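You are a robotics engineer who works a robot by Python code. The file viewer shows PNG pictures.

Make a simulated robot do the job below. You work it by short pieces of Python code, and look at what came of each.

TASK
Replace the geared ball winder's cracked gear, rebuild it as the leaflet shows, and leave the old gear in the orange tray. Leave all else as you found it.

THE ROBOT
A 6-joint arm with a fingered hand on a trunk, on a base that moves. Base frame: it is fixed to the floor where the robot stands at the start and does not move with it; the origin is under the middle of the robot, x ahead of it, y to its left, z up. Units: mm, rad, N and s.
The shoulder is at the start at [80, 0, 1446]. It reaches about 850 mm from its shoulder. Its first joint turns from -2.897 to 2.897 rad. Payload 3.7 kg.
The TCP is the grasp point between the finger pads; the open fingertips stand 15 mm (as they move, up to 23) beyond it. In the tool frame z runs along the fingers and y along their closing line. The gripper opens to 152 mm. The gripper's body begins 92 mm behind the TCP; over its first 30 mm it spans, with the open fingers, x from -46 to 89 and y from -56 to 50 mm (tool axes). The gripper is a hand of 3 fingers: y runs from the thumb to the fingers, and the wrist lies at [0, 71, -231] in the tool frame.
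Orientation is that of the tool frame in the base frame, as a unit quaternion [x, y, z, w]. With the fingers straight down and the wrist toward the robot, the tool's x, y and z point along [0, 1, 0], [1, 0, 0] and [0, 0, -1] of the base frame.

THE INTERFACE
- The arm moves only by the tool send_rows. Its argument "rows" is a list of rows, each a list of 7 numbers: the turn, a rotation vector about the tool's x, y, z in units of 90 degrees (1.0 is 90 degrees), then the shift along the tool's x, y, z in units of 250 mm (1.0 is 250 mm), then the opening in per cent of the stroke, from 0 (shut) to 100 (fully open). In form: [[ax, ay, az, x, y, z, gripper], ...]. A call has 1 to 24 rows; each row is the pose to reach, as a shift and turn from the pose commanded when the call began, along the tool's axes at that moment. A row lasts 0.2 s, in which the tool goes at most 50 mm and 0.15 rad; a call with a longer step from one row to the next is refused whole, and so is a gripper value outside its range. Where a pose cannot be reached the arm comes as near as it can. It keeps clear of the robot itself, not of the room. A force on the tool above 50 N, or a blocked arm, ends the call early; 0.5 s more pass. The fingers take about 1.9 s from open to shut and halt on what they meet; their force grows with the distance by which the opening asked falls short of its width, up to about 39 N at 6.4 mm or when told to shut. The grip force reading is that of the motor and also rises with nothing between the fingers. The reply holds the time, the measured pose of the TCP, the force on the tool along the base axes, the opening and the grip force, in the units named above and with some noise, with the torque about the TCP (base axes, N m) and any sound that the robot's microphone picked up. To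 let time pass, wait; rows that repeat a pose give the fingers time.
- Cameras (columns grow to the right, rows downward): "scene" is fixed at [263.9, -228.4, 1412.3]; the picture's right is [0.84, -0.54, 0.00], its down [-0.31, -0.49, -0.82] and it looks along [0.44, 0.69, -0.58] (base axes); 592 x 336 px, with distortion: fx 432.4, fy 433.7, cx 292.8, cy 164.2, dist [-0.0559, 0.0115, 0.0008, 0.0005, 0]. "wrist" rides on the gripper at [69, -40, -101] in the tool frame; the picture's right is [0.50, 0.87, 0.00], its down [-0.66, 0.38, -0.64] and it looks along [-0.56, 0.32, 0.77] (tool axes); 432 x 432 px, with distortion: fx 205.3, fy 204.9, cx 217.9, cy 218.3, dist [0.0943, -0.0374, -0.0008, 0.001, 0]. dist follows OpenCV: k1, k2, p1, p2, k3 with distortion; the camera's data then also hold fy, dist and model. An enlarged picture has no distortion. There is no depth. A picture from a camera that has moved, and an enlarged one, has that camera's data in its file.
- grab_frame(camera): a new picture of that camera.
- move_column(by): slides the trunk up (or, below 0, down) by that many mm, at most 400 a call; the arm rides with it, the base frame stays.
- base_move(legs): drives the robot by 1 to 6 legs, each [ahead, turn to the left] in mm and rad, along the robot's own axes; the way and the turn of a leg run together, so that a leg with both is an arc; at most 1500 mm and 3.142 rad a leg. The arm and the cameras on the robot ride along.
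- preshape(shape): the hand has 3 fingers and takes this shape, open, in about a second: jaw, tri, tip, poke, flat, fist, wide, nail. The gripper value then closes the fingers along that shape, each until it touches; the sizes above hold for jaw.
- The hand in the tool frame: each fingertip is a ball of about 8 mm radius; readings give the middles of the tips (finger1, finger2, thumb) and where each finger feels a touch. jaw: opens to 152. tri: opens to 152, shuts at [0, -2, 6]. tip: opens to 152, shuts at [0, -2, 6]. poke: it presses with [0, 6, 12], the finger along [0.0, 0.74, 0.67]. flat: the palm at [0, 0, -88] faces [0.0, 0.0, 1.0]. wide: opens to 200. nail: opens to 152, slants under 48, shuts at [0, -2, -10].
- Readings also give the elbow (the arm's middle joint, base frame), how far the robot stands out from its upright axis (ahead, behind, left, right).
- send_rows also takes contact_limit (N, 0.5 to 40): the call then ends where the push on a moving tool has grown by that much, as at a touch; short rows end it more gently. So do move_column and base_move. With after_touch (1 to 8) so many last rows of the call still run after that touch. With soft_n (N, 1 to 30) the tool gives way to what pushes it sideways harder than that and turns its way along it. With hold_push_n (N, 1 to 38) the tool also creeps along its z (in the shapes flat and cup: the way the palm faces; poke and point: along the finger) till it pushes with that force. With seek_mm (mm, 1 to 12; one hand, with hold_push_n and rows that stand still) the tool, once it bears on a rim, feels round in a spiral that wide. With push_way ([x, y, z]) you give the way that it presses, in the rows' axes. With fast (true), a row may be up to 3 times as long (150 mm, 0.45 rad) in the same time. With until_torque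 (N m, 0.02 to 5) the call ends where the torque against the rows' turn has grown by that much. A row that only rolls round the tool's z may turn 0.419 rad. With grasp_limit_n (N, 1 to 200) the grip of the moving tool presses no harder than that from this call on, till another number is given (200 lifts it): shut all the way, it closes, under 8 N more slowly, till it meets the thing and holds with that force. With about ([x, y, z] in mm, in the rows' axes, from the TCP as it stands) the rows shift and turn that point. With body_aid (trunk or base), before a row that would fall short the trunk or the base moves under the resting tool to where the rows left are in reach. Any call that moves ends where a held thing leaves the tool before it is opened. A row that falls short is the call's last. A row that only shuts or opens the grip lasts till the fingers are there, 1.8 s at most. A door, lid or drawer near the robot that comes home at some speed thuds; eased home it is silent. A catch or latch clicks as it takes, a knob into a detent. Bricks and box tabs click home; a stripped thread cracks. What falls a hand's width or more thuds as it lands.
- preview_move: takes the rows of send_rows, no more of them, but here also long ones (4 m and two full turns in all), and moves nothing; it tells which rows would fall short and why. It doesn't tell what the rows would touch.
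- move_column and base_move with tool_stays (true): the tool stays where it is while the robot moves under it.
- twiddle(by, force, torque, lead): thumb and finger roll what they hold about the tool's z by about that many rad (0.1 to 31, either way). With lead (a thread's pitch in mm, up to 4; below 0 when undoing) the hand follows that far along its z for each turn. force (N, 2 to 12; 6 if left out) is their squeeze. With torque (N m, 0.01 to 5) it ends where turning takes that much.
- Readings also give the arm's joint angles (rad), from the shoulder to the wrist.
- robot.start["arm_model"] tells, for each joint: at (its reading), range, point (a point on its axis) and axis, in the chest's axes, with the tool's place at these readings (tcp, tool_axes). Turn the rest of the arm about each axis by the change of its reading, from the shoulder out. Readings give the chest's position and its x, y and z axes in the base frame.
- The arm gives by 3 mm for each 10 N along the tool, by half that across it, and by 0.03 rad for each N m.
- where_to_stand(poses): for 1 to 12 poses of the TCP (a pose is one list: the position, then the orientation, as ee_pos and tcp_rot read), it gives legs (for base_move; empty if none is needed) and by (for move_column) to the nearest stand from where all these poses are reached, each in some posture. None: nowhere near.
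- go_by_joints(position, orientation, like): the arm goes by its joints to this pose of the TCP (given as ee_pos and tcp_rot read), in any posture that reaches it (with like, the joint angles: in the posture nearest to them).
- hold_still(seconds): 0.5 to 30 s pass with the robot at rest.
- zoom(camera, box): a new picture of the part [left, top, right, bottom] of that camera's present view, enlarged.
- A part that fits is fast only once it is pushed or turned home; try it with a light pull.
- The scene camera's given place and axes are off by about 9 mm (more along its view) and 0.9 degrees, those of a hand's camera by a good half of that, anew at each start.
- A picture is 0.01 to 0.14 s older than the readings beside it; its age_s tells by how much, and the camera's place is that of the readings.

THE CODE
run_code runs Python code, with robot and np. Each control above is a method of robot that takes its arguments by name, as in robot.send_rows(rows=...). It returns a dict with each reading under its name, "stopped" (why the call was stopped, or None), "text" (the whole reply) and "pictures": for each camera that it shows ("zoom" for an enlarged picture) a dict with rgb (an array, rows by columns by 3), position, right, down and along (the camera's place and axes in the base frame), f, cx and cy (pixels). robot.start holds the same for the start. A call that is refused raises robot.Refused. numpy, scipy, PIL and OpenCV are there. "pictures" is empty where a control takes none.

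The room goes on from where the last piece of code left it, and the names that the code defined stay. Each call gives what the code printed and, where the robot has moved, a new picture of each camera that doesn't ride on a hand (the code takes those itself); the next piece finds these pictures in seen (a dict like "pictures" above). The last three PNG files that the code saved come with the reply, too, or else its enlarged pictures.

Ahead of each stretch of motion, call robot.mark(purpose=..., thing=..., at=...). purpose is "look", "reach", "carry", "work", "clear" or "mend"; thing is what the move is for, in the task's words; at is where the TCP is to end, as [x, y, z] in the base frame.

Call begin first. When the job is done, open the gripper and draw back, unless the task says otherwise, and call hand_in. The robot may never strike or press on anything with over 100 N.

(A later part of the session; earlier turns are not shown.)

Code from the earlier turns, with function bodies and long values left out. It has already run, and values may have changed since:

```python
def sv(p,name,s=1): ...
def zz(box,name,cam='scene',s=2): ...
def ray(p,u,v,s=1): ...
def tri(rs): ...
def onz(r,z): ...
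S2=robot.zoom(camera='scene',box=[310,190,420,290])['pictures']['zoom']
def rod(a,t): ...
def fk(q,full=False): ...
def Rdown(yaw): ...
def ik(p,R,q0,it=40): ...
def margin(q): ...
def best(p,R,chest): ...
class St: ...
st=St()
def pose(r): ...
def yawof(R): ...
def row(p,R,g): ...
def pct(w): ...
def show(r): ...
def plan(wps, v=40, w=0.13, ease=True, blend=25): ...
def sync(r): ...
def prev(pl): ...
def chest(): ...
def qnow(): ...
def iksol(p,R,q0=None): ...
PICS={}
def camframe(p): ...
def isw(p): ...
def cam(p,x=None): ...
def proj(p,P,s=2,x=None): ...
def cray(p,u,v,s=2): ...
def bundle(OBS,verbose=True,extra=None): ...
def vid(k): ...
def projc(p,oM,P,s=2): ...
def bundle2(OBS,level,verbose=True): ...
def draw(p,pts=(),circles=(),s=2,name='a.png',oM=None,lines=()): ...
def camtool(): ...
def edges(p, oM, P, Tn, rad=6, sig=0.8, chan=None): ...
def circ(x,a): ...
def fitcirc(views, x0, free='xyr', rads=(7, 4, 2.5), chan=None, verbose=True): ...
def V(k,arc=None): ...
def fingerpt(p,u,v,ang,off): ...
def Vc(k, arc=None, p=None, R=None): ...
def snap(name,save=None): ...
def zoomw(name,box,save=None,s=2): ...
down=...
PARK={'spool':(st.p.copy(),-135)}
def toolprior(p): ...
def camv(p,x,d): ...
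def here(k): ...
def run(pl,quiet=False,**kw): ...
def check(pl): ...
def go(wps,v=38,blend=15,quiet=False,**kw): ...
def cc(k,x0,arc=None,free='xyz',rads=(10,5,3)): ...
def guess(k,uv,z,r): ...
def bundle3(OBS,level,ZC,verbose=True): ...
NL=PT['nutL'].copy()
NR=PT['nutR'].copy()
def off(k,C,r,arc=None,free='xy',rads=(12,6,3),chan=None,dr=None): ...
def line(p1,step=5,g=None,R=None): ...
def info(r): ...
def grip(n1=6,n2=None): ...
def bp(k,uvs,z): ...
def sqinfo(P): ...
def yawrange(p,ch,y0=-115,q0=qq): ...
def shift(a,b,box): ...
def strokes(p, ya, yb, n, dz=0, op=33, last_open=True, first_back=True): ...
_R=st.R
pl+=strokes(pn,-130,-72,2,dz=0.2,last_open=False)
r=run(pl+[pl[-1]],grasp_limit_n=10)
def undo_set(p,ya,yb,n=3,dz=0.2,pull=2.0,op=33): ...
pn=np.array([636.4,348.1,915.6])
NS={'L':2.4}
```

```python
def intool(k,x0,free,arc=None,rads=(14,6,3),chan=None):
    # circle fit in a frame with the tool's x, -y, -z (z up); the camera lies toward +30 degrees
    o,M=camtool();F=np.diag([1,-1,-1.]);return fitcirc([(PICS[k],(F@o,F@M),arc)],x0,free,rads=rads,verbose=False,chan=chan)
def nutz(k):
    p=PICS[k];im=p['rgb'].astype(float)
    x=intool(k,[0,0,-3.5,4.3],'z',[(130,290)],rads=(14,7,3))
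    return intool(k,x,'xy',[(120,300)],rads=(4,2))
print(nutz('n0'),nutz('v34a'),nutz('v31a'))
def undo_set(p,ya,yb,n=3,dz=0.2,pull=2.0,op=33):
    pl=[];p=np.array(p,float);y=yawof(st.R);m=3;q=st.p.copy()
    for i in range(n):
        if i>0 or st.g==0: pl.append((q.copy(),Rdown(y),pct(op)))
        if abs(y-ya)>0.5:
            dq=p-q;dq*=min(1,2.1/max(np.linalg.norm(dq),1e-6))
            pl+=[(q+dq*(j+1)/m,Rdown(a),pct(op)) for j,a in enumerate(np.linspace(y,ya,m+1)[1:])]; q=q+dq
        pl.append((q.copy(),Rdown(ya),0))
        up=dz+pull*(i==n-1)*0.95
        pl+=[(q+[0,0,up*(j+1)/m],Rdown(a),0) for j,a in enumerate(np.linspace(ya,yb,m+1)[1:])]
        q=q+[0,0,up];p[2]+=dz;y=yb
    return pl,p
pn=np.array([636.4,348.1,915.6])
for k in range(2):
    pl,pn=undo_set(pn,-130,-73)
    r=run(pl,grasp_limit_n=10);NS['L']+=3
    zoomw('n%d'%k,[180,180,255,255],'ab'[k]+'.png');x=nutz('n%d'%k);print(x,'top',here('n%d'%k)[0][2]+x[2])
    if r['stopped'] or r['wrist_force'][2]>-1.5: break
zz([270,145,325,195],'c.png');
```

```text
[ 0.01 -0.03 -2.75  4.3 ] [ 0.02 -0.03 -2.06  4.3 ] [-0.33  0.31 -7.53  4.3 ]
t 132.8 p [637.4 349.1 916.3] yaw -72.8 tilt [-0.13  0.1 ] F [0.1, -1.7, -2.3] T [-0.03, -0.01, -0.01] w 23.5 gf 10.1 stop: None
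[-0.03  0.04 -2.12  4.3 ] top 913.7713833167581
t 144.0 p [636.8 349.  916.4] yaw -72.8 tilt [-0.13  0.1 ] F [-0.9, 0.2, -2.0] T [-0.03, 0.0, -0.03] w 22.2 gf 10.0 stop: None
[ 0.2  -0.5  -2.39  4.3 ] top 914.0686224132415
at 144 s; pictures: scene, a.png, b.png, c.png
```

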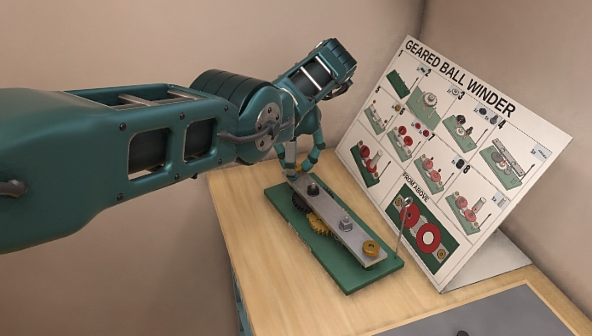

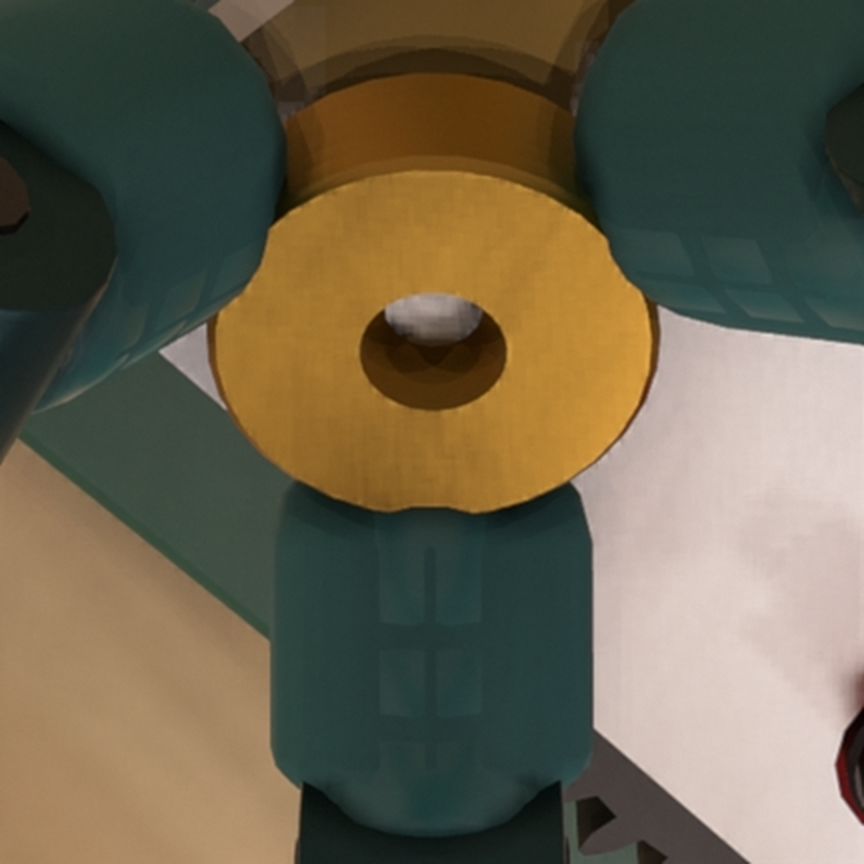

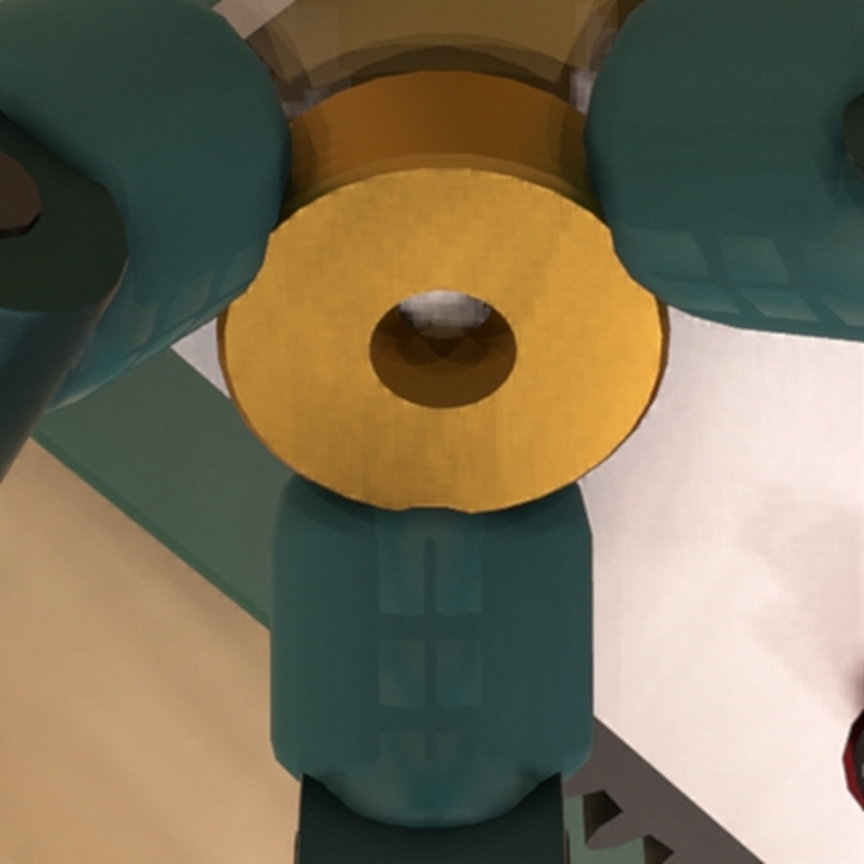

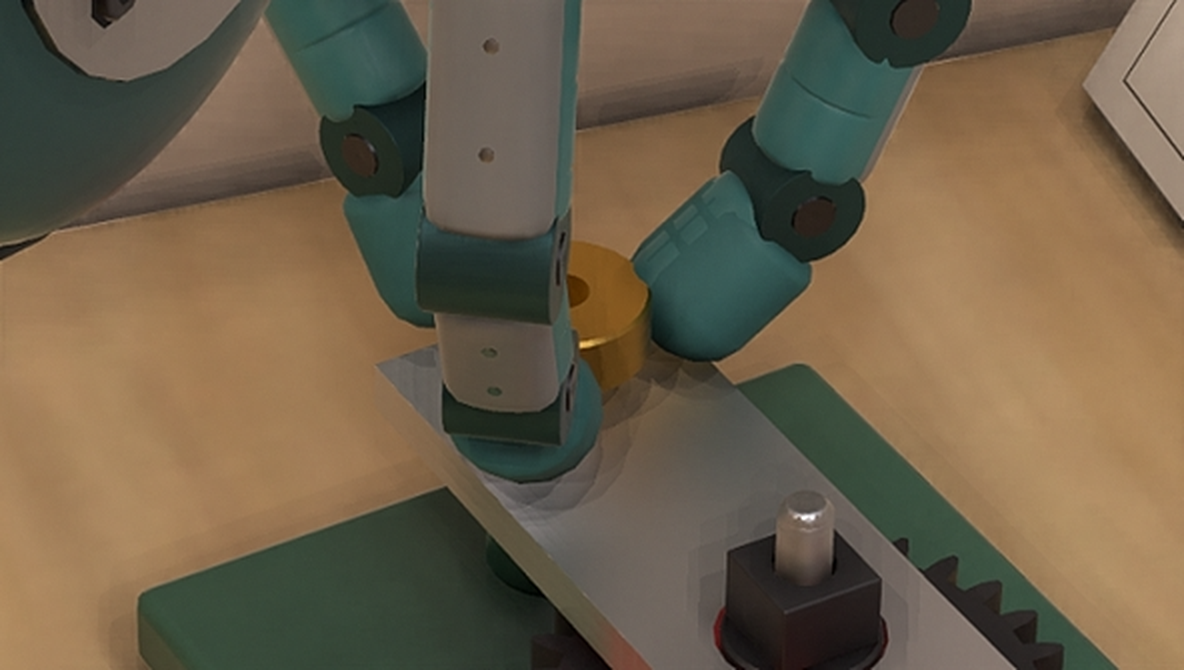

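```python
def nutscene(z0,N,box,arc):
    PICS['Sx']=robot.zoom(camera='scene',box=box)['pictures']['zoom']
    return fitcirc([V('Sx',arc)],[N[0],N[1],z0,13.2],'z',rads=(5,3),verbose=False)[2]
zl=nutscene(913,NL,[270,145,325,195],[(5,50)]);print(zl)
for k in range(4):
    pl,pn=undo_set(pn,-130,-73)
    r=run(pl,grasp_limit_n=10);NS['L']+=3
    zoomw('n0',[180,180,255,255],'a.png');x=nutz('n0');z2=nutscene(zl+0.6,NL,[270,145,325,195],[(5,50)])
    print(x,'top %.2f scene %.2f'%(here('n0')[0][2]+x[2],z2));dzz=z2-zl;zl=z2
    if r['stopped'] or r['wrist_force'][2]>-1.0 or not 0.2<dzz<1.1: break
sv(PICS['Sx'],'b.png',2);print(NS)
```

```text
913.1200710004513
t 155.1 p [636.9 348.2 916.6] yaw -73.0 tilt [0.1  0.13] F [0.6, -0.5, -2.5] T [0.02, -0.01, -0.06] w 25.3 gf 9.5 stop: None
[ 0.11 -0.22 -3.24  4.3 ] top 913.60 scene 913.72
t 166.1 p [637.2 348.2 916.9] yaw -72.9 tilt [0. 0.] F [0.7, 0.1, -2.3] T [0.02, 0.01, -0.04] w 22.6 gf 10.1 stop: None
[ 0.03 -0.1  -2.76  4.3 ] top 914.23 scene 914.28
t 177.2 p [638.7 347.9 918.4] yaw -72.6 tilt [0.32 0.17] F [0.1, -0.8, -1.4] T [0.01, 0.03, 0.0] w 23.2 gf 7.2 stop: None
[ 0.1  -0.22 -1.79  4.3 ] top 916.37 scene 914.87
t 187.9 p [636.4 346.6 919.1] yaw -72.9 tilt [0.1  0.13] F [0.5, -1.2, -2.4] T [-0.02, 0.0, -0.02] w 24.5 gf 10.0 stop: None
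[-0.01  0.01 -2.81  4.3 ] top 915.38 scene 915.45
{'L': 23.4}
at 188 s; pictures: scene, a.png, b.png
```

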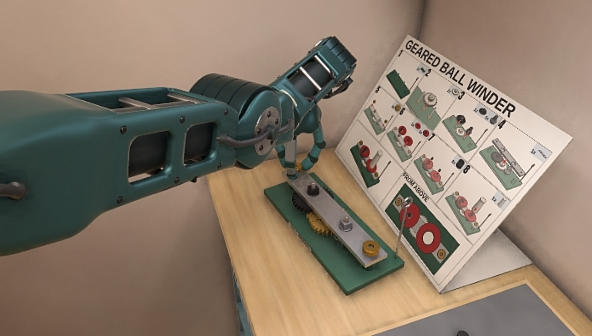

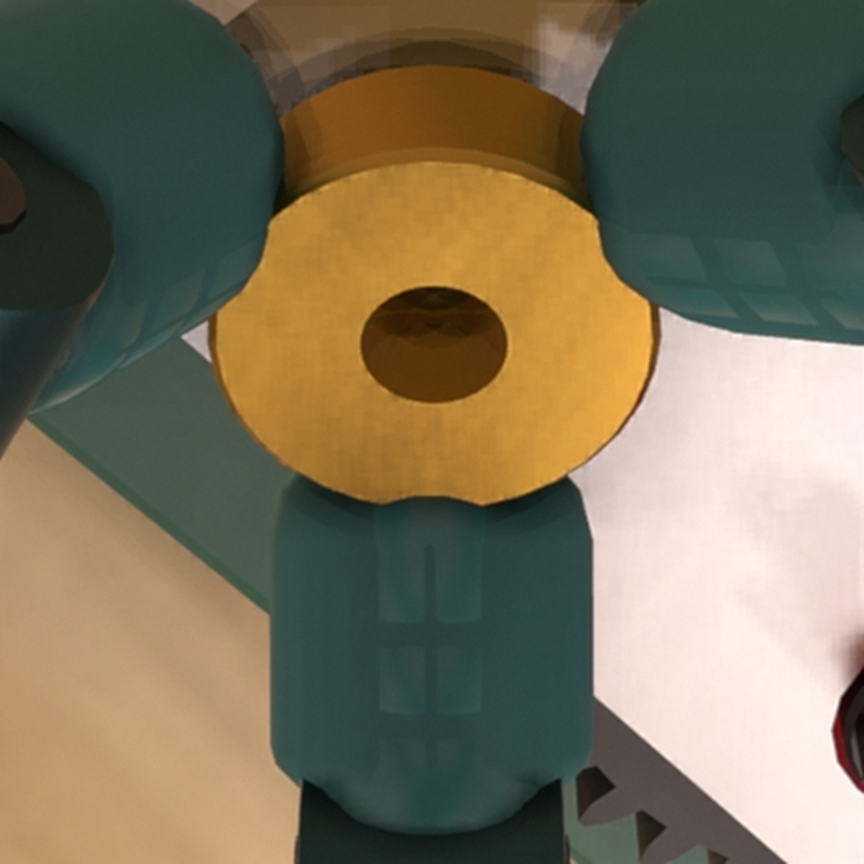

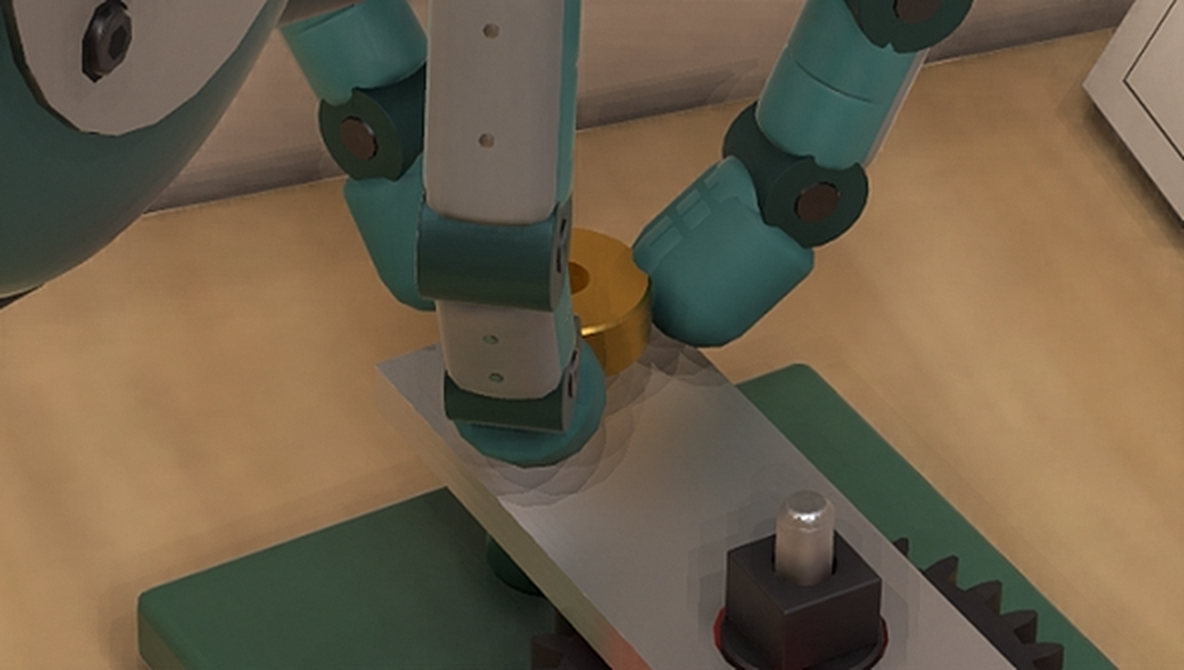

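```python
def undo_loop(key,N,ya,yb,box,arc,nset):
    global pn,zl,r
    for k in range(nset):
        pl,pn=undo_set(pn,ya,yb)
        r=run(pl,grasp_limit_n=10);NS[key]+=3
        zoomw('n0',[180,180,255,255],'a.png');x=nutz('n0');z2=nutscene(zl+0.6,N,box,arc)
        print(x,'top %.2f scene %.2f'%(here('n0')[0][2]+x[2],z2));dzz=z2-zl;zl=z2
        if r['stopped'] or r['wrist_force'][2]>-0.7 or not 0.25<dzz<1.0: break
    sv(PICS['Sx'],'b.png',2);print(NS)
undo_loop('L',NL,-130,-73,[270,145,325,195],[(5,50)],10)
```

```text
t 198.8 p [635.5 346.9 920.2] yaw -72.8 tilt [-0.13  0.1 ] F [0.5, 0.6, -0.5] T [0.0, -0.04, 0.01] w 22.5 gf 10.1 stop: None
[ 0.06 -0.24 -2.8   4.3 ] top 917.29 scene 917.72
{'L': 26.4}
at 199 s; pictures: scene, a.png, b.png
```

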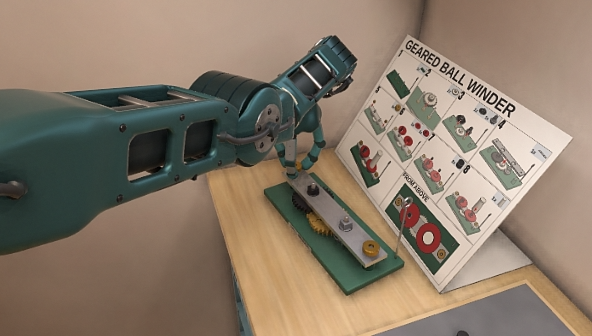

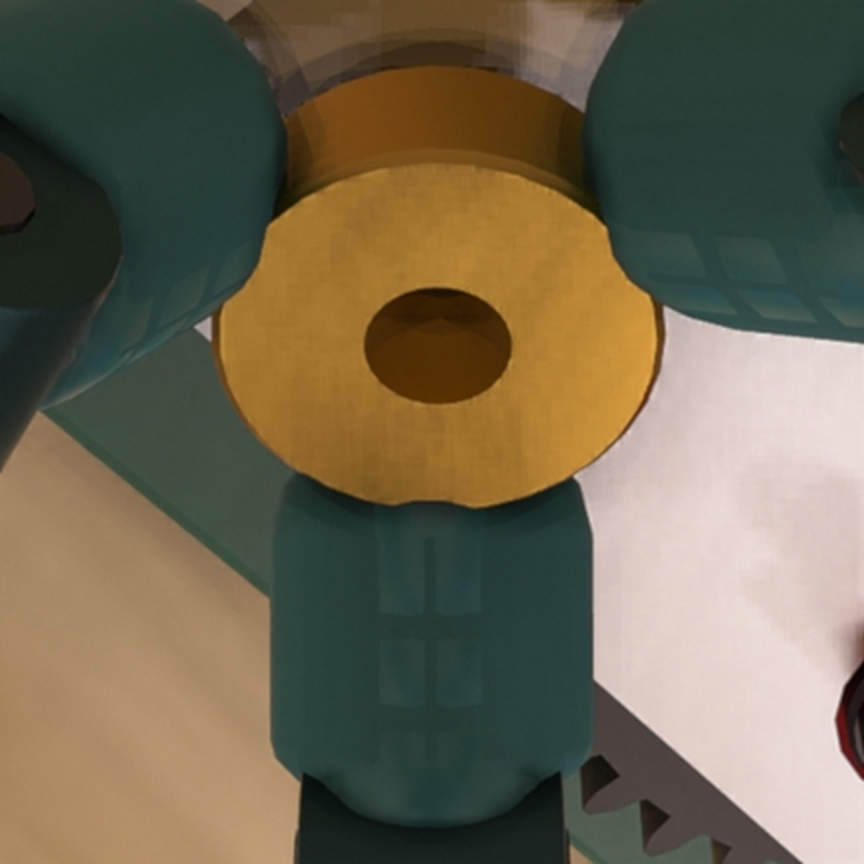

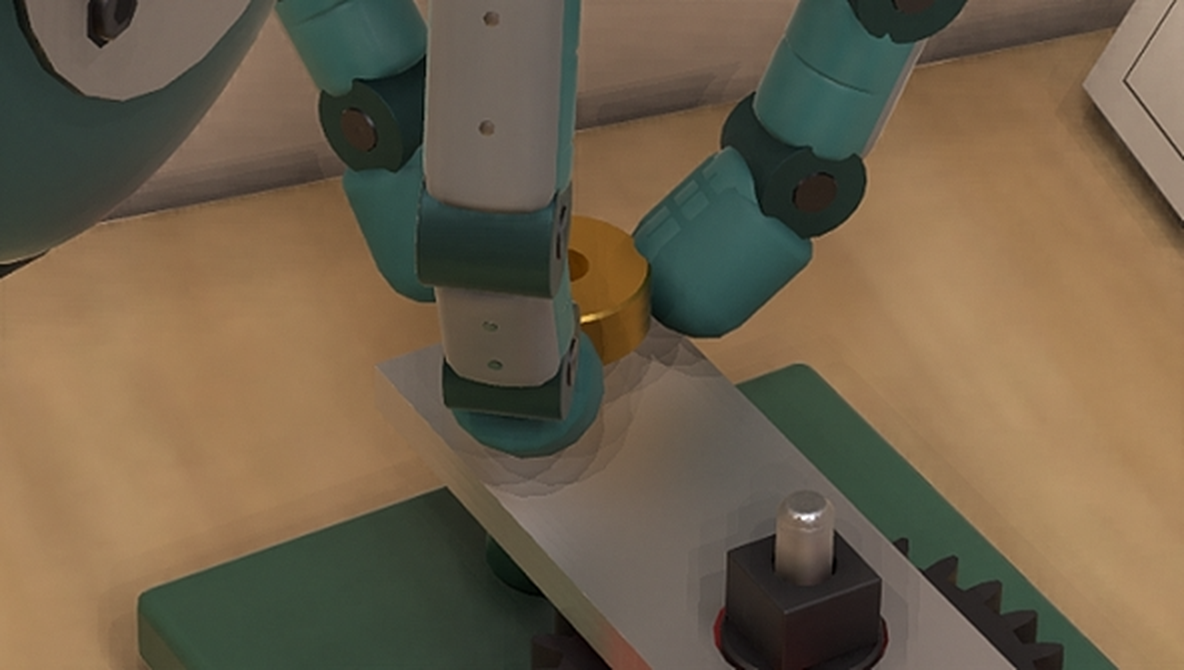

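```python
robot.mark(purpose='carry',thing='left thumb nut',at=[545,-35,872])
p=st.p.copy();R=st.R
r=run([(p+[0,0,dz],R,0) for dz in (2,5,9,14)],contact_limit=5);info(r)
PICS['S14']=zz([270,145,325,195],'b.png')
if not r['stopped'] and r['gripper_force']>6:
    p=st.p.copy()
    r=go([((p[0]-8,p[1]-4,948),-78,0),((580,230,950),-105,0),((565,60,925),-128,0),((545,-35,900),-138,0),((545,-35,882),-138,0)],v=36)
    r=down(st.p[2]-18,step=3,limit=2.5);info(r)
    zoomw('m11a',[150,140,290,280],'a.png');snap('m11','c.png')
```

```text
t 200.0 p [637.4 348.1 935.5] yaw -73.0 tilt [-0.03  0.23] F [-0.3, -0.1, 0.1] T [-0.01, -0.01, 0.02] w 22.5 gf 10.6 stop: None
tips [[17.0, 9.8, 5.5], [-15.9, 8.5, 5.9], [0.3, -19.0, 6.1]] touch [[12.1, 6.6, 5.9], [-9.8, 7.8, 6.0], [-1.4, -13.2, 5.9]] meanF None 
t 203.3 p [546.8 -35.7 881.7] yaw -138.2 tilt [0.2  0.16] F [-0.1, -0.4, 0.0] T [0.0, 0.01, 0.0] w 22.5 gf 9.6 stop: None
t 204.6 p [546.8 -34.9 873.9] yaw -138.2 tilt [0.26 0.01] F [-0.9, -0.3, 0.0] T [-0.01, 0.01, 0.04] w 22.4 gf 9.6 stop: stopped in row 4: the force on the tool changed by as much as was asked; the commanded pose now lies on the row's line, as far along as the tool got
tips [[17.0, 9.8, 5.5], [-15.3, 9.2, 6.3], [0.3, -19.0, 6.1]] touch [[13.4, 7.4, 5.5], [-9.9, 6.2, 6.7], [0.5, -13.4, 6.2]] meanF None
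at 205 s; pictures: scene, b.png, a.png, c.png
```

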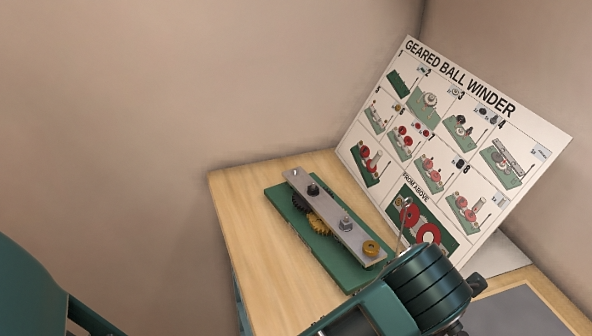

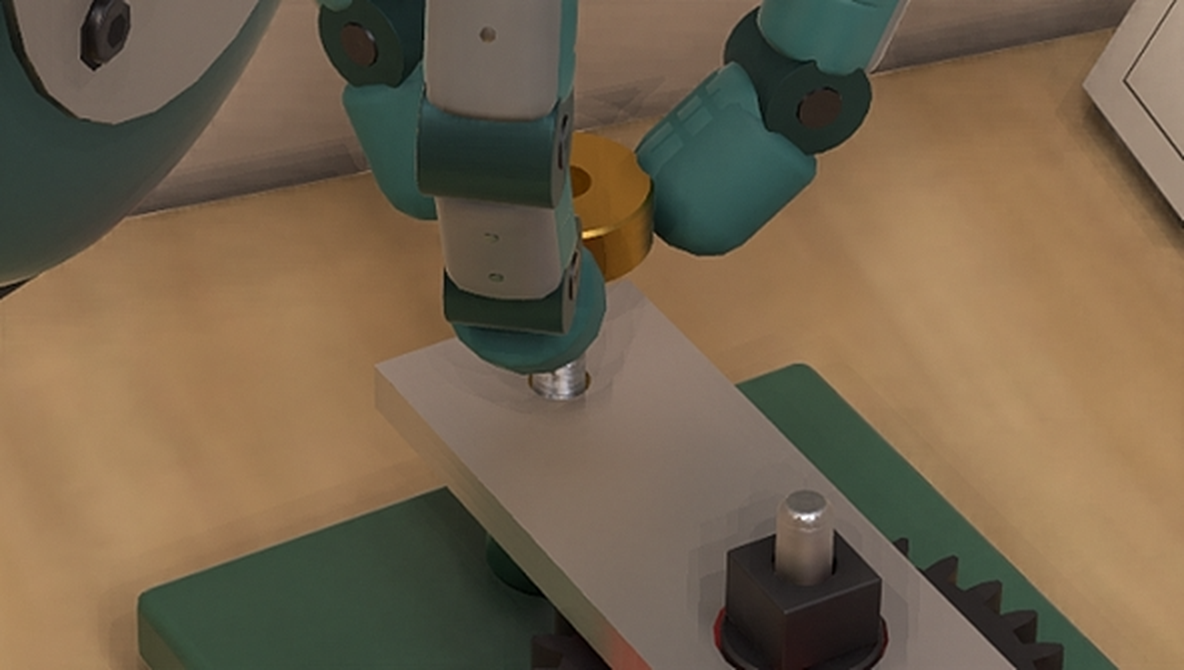

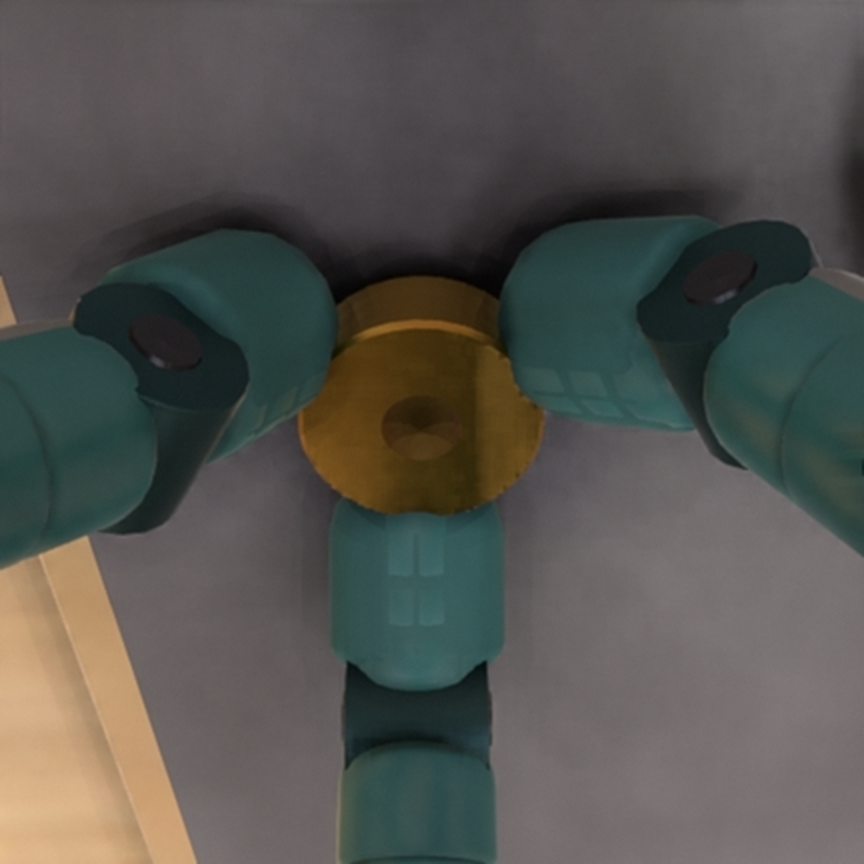

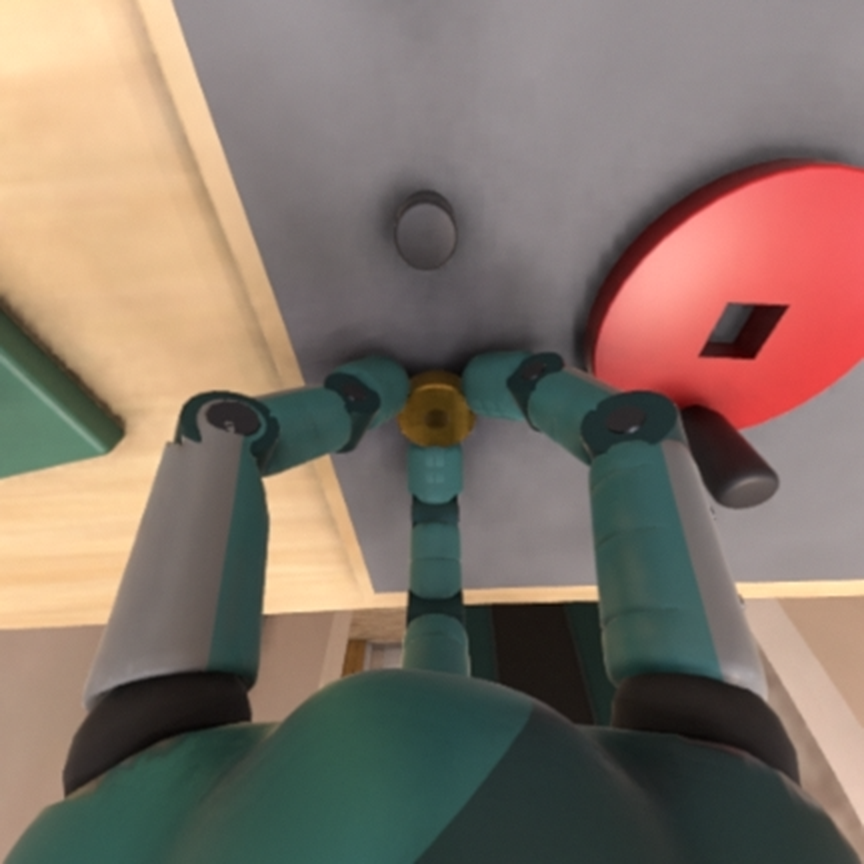

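```python
PARK['nutL']=(st.p.copy(),-138,pose(st.last)[0])
print('ring top',tri([cray(PICS['v3c'],416,318),cray(PICS['v2b'],776,290),cray(S2,884,50)]),bp('v3c',[(415,258),(375,402)],989))
robot.mark(purpose='clear',thing='left thumb nut',at=[545,-35,905])
r=run([(st.p,st.R,pct(36))],quiet=True)
zoomw('m12a',[150,140,290,280],'c.png')
robot.mark(purpose='reach',thing='right thumb nut',at=[*NR[:2],938])
p=st.p.copy()
r=go([((p[0],p[1],905),-138,None),((570,90,945),-132,None),((590,110,948),-132,None),((*NR[:2],948),-132,None),((*NR[:2],936),-132,None)],v=30,blend=10)
zoomw('v35a',[150,120,290,260],'a.png');snap('v35');zz([345,175,445,275],'b.png')
d=off('v35a',[*NR[:2],911.4],4.3,[(60,280)],free='xyr',rads=(14,5,2))
```

```text
ring top (array([676.4 ,  96.45, 996.42]), array([1.64, 1.75, 0.7 ])) [[684.79  96.27 989.  ]
 [663.89  96.08 989.  ]]
t 208.3 p [624.5 107.5 934.6] yaw -131.7 tilt [-0.04 -0.11] F [0.3, 0.1, 0.1] T [-0.01, -0.05, -0.05] w 37.3 gf 0.1 stop: None
circle [623.2  108.39 911.4    2.16] n 42 med 0.37
tool [624.72 108.3  934.78] offset [-1.52  0.09]
at 208 s; pictures: scene, c.png, a.png, b.png
```

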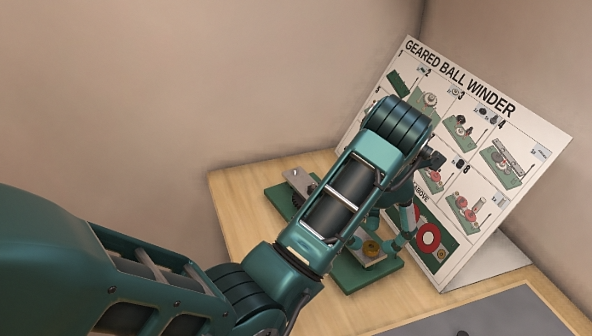

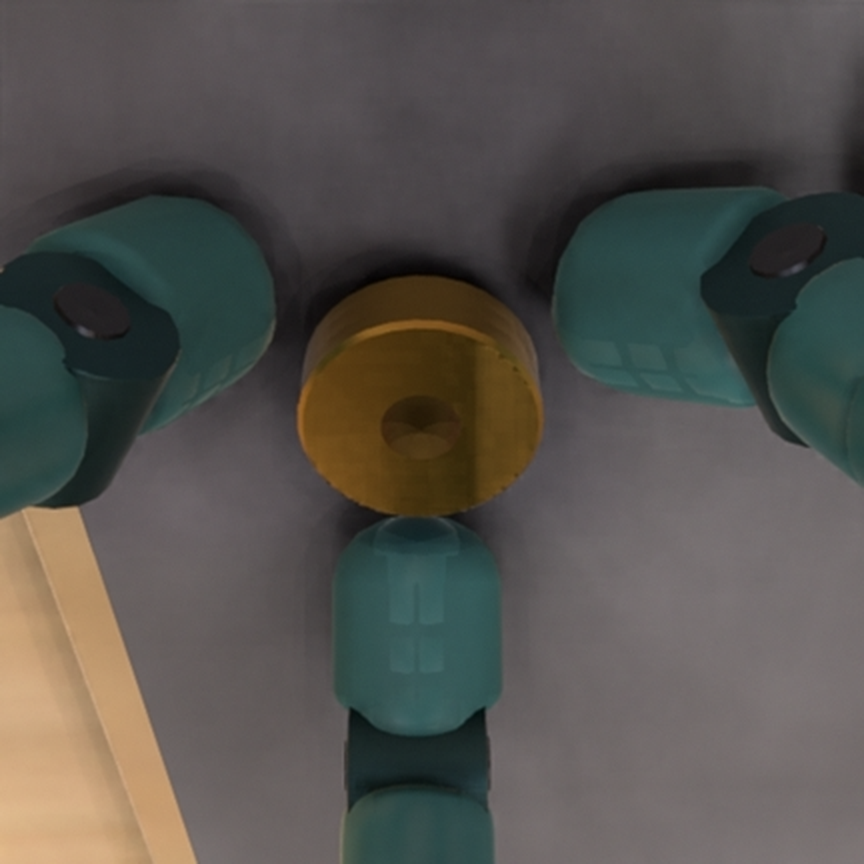

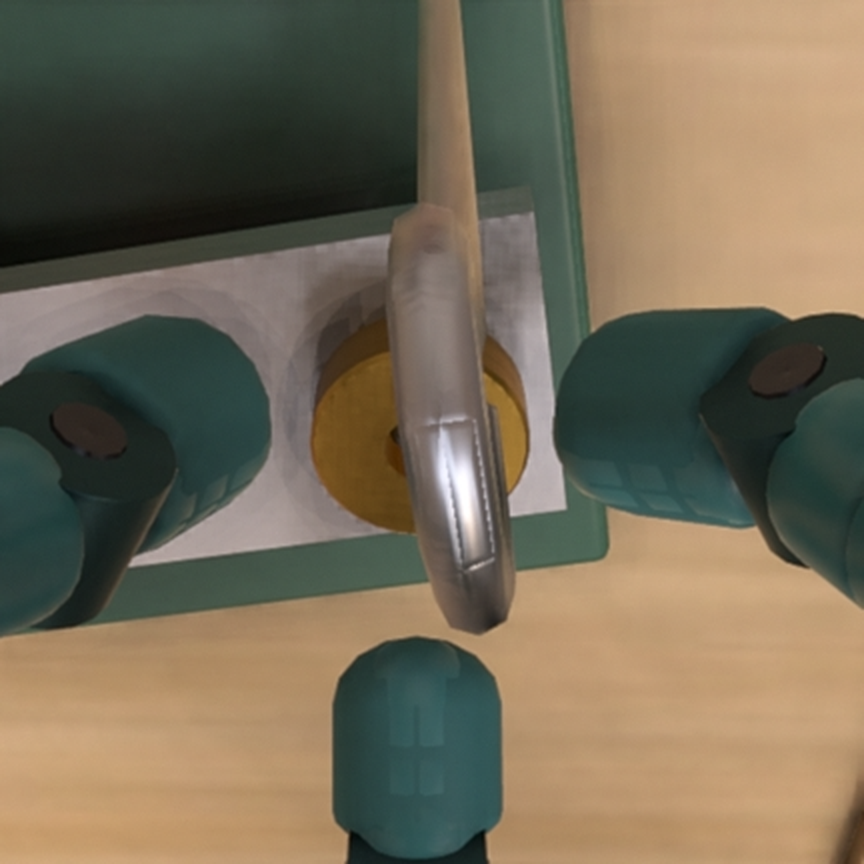

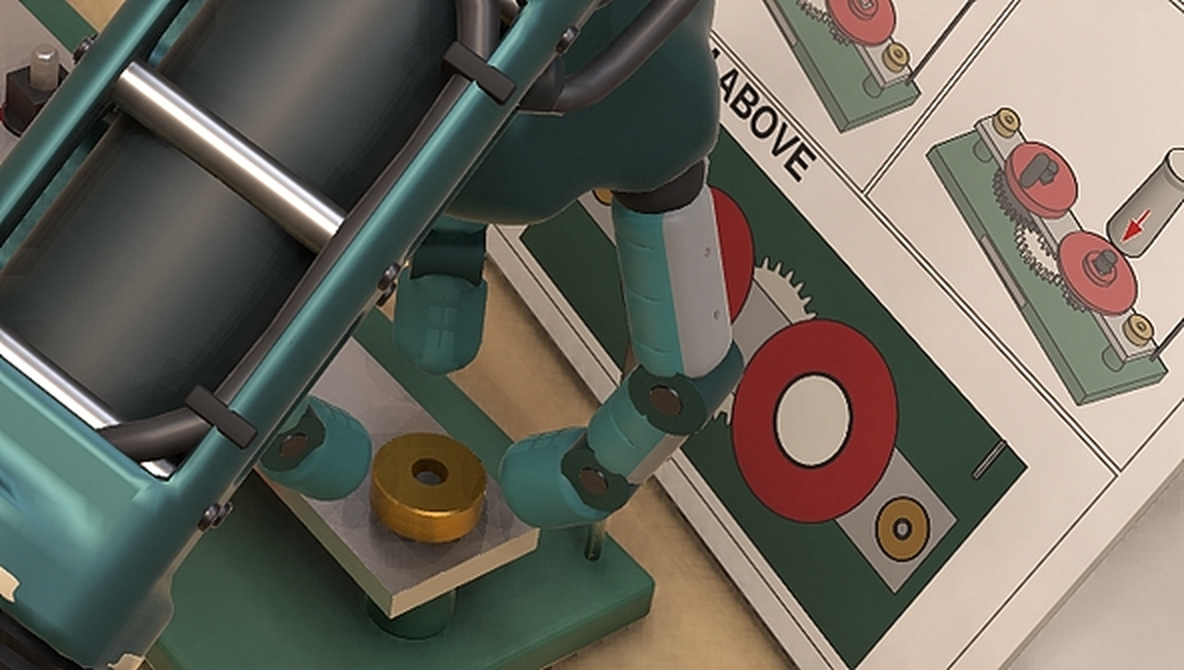

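```python
d=off('v35a',[*NR[:2],911.0],13.44,[(60,160),(235,285)],free='xy',rads=(6,3,2),dr='c.png')
t=here('v35a')[0]
tgt=st.p+[*d,914.4-t[2]];print(tgt)
r=run(line(tgt,3,g=pct(33),R=Rdown(-150)),contact_limit=2.5);info(r)
zoomw('v36a',[160,150,280,270],'a.png');snap('v36');zz([345,200,425,270],'b.png')
d=off('v36a',[*NR[:2],911.4],4.3,[(60,260)],free='xy',rads=(8,4,2))
```

```text
circle [625.25 107.98 911.    13.44] n 38 med 0.12
tool [624.72 108.3  934.78] offset [ 0.53 -0.32]
[625.57 108.18 915.62]
t 210.1 p [626.3 109.6 915.1] yaw -149.6 tilt [0.27 0.24] F [0.0, 0.2, -0.6] T [-0.02, 0.0, 0.02] w 33.4 gf 0.0 stop: None
tips [[22.1, 12.4, 5.7], [-21.8, 12.8, 6.3], [0.3, -24.5, 5.1]] touch None meanF None 
circle [624.11 109.68 911.4    4.3 ] n 50 med 0.1
tool [625.48 109.37 915.12] offset [-1.37  0.32]
at 210 s; pictures: scene, c.png, a.png, b.png
```

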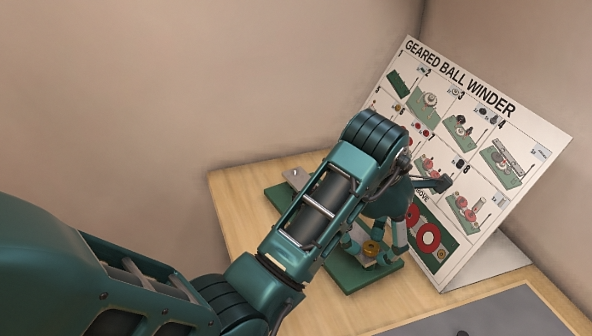

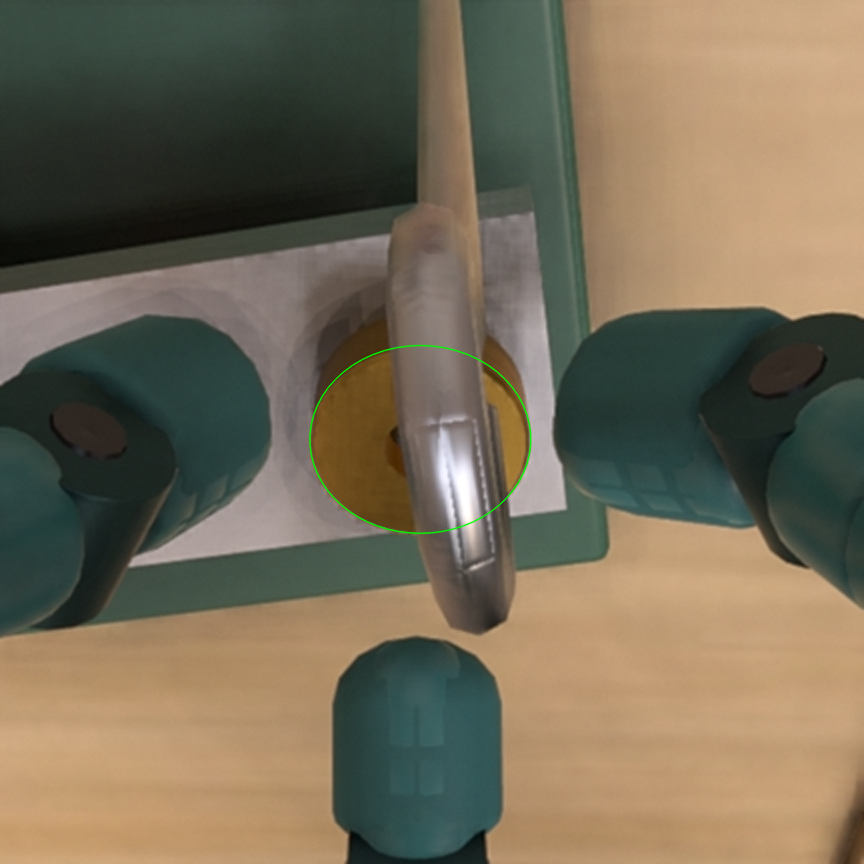

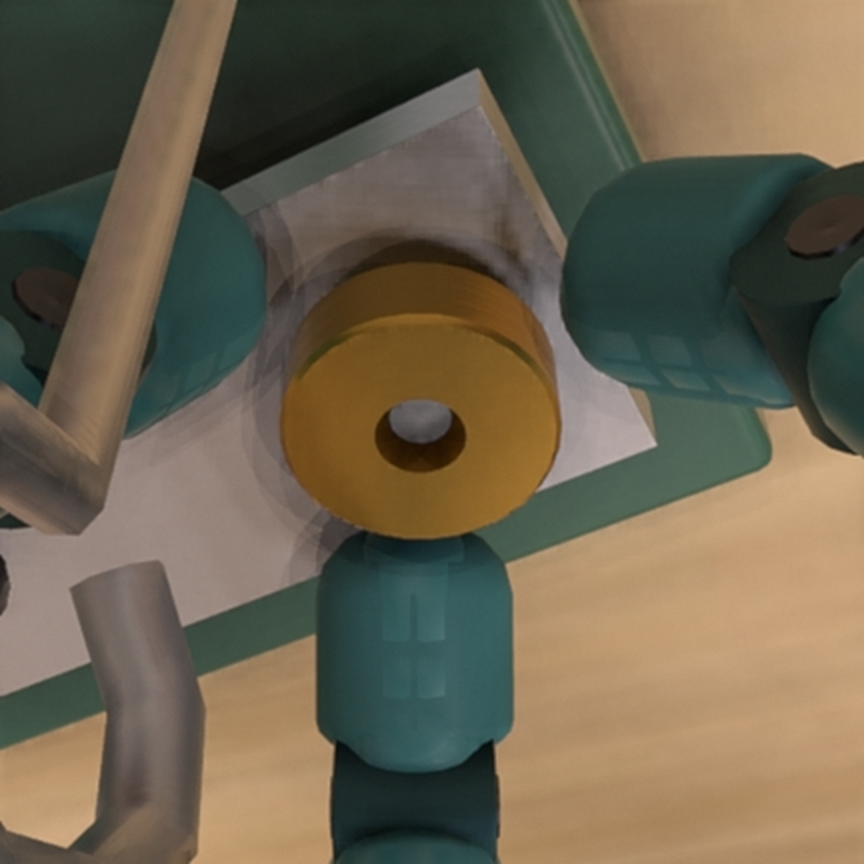

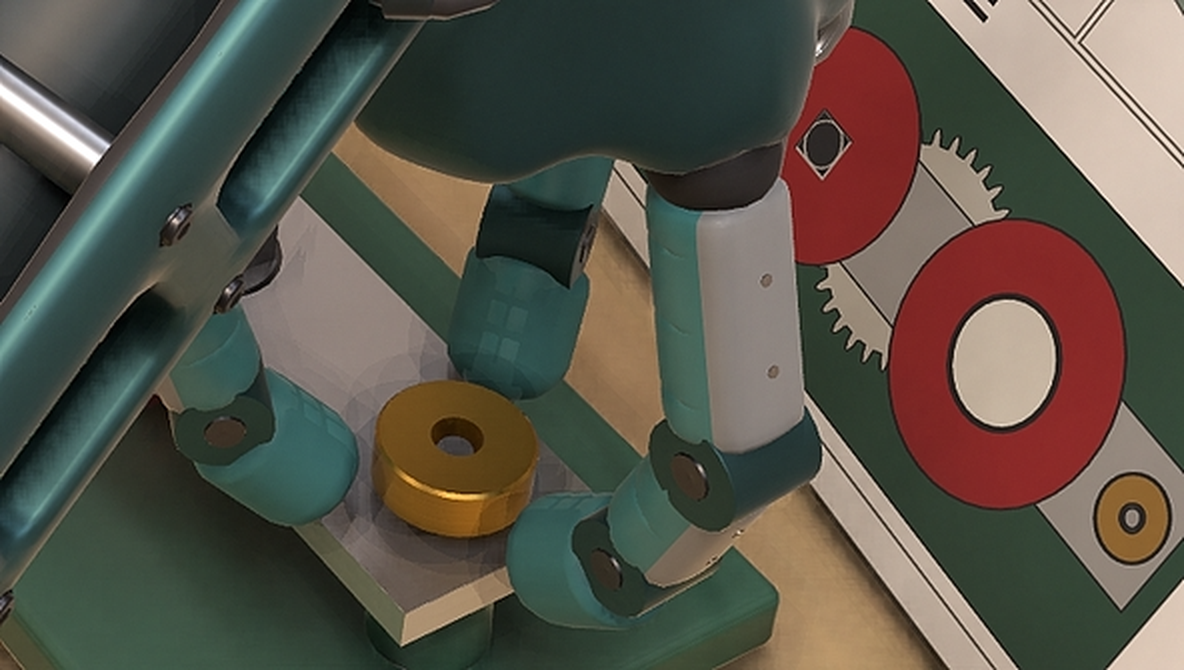

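```python
robot.mark(purpose='work',thing='right thumb nut',at=[*NR[:2],915])
pn=st.p+[-0.7,0,-0.4]
r=run([(pn,st.R,pct(33)),(pn,st.R,0)],grasp_limit_n=20,quiet=True)
r=run([(pn,Rdown(y),0) for y in np.linspace(-150,-104,8)[1:]],contact_limit=8);info(r)
NS['R']=1
snap('v37','a.png');zz([345,185,435,270],'b.png');zoomw('n0',[180,180,255,255],'c.png');print(nutz('n0'))
```

```text
t 213.2 p [626.2 109.9 914. ] yaw -103.8 tilt [ 0.11 -0.01] F [-1.1, 1.8, 0.4] T [0.0, 0.06, 0.0] w 23.7 gf 19.9 stop: None
tips [[16.2, 9.1, 4.3], [-15.6, 8.8, 5.6], [-0.1, -18.4, 5.1]] touch [[11.1, 7.5, 4.9], [-12.2, 6.1, 5.6], [0.6, -12.5, 5.0]] meanF None 
[-0.22  0.17 -6.43  4.3 ]
at 213 s; pictures: scene, a.png, b.png, c.png
```

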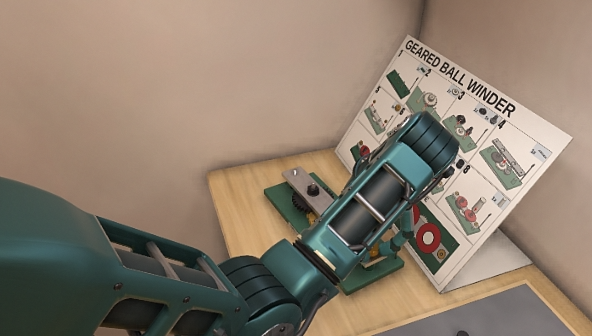

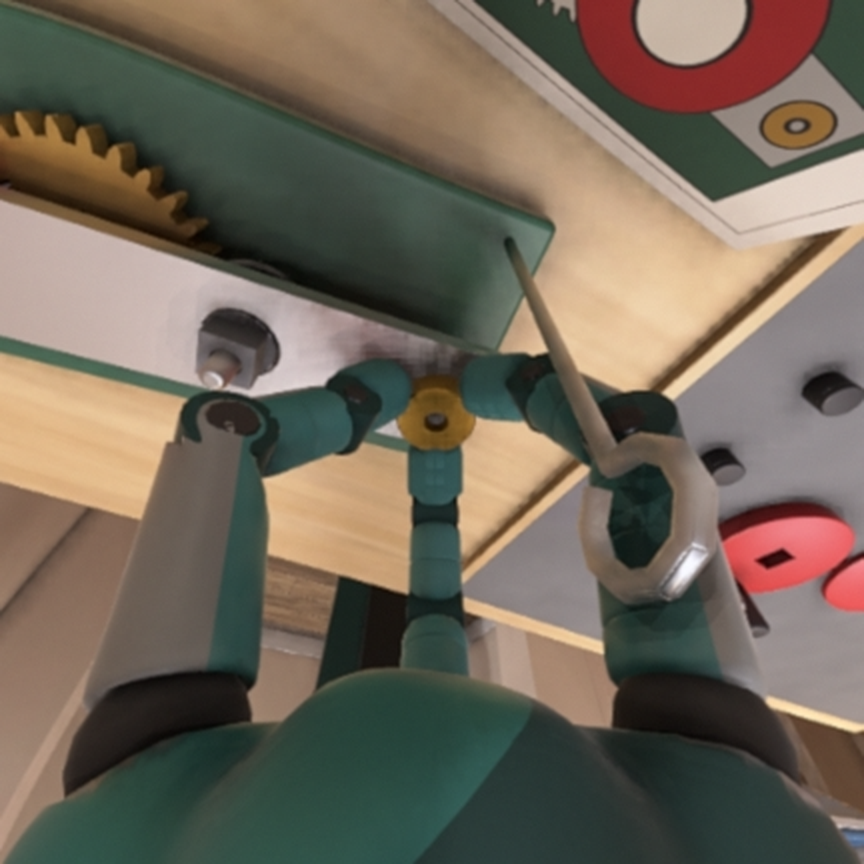

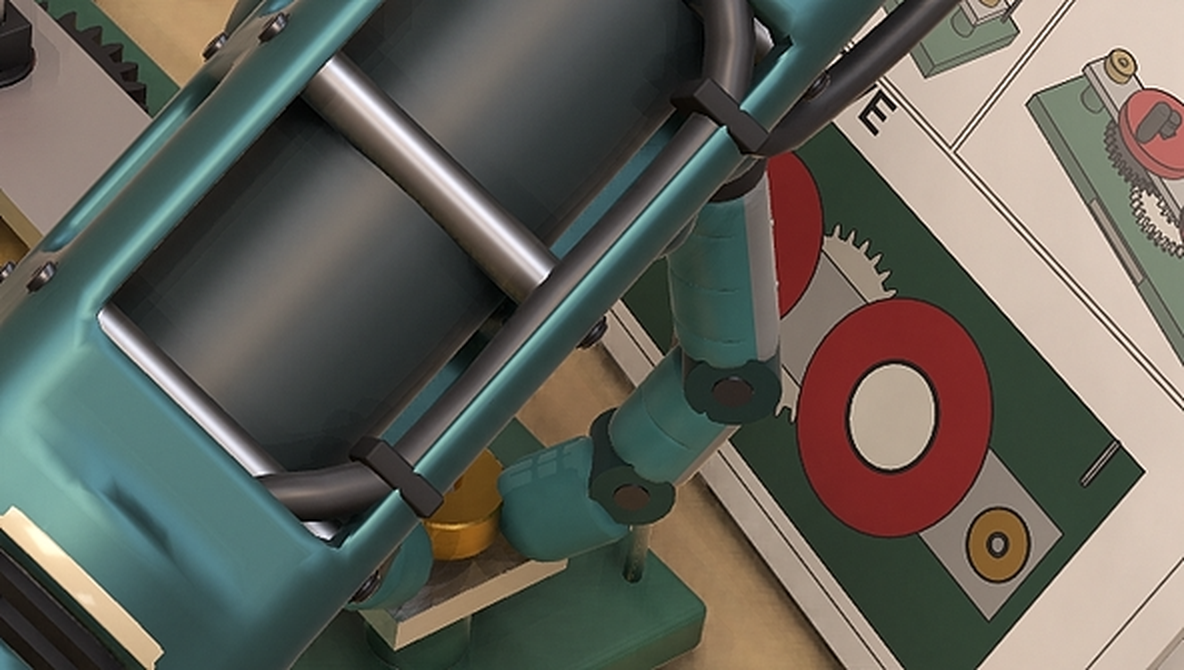

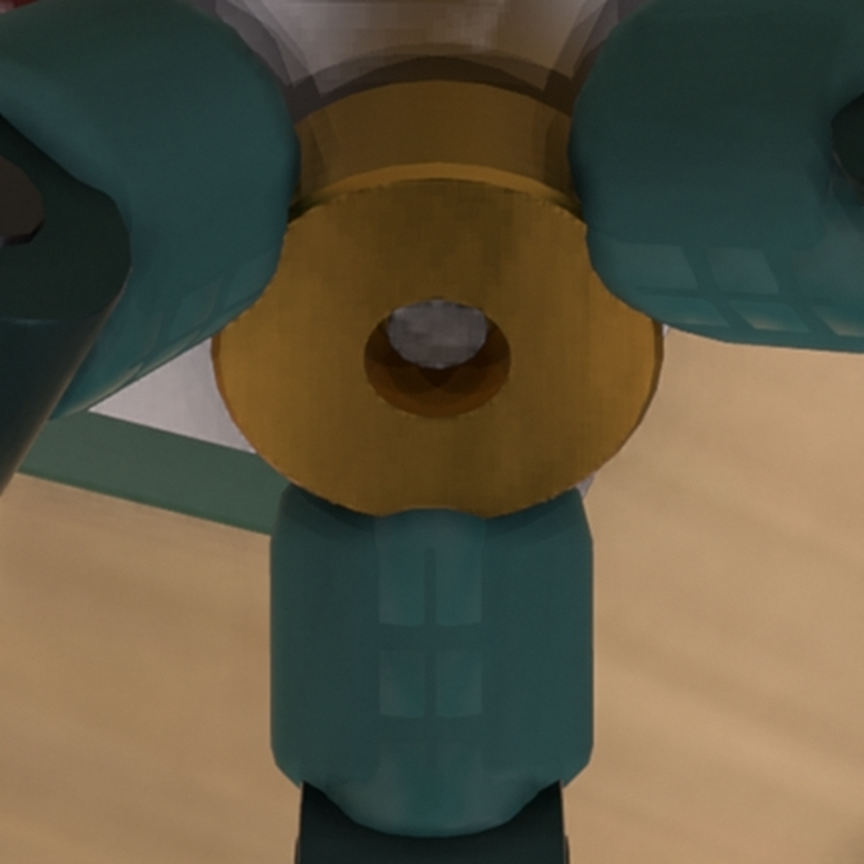

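```python
pn=pn+[-0.3,0.3,0.6]
def sceneR(z0):
    PICS['Sx']=robot.zoom(camera='scene',box=[345,220,400,270])['pictures']['zoom']
    return fitcirc([V('Sx',[(-150,-85)])],[NR[0],NR[1],z0,13.3],'z',rads=(5,3),verbose=False)[2]
zr=sceneR(901.8);print(zr)
for k in range(4):
    pl,pn=undo_set(pn,-151,-105,dz=0.16,pull=0)
    r=run(pl,grasp_limit_n=10);NS['R']+=3
    zr=sceneR(zr+0.48);print('%.2f'%zr)
    if r['stopped']: break
zoomw('n0',[180,180,255,255],'a.png');sv(PICS['Sx'],'b.png',2);print(NS)
```

```text
901.9455596348372
t 222.7 p [626.3 108.  915.1] yaw -104.8 tilt [-0.1   0.13] F [1.2, -0.1, -1.1] T [-0.02, -0.01, -0.01] w 24.5 gf 7.1 stop: None
902.41
t 232.9 p [625.9 107.9 916.7] yaw -104.7 tilt [0.4  0.41] F [-1.3, -1.1, 0.2] T [-0.04, 0.02, -0.08] w 24.3 gf 10.2 stop: None
902.85
t 243.4 p [625.9 107.8 916.9] yaw -104.6 tilt [0.13 0.1 ] F [-0.5, -0.9, -0.5] T [-0.05, 0.02, -0.04] w 22.8 gf 7.0 stop: None
903.33
t 254.2 p [623.6 108.2 917.1] yaw -104.9 tilt [0.06 0.45] F [-0.7, -0.1, 0.2] T [0.03, 0.03, -0.08] w 23.7 gf 6.6 stop: None
903.79
{'L': 26.4, 'R': 13}
at 254 s; pictures: scene, a.png, b.png
```

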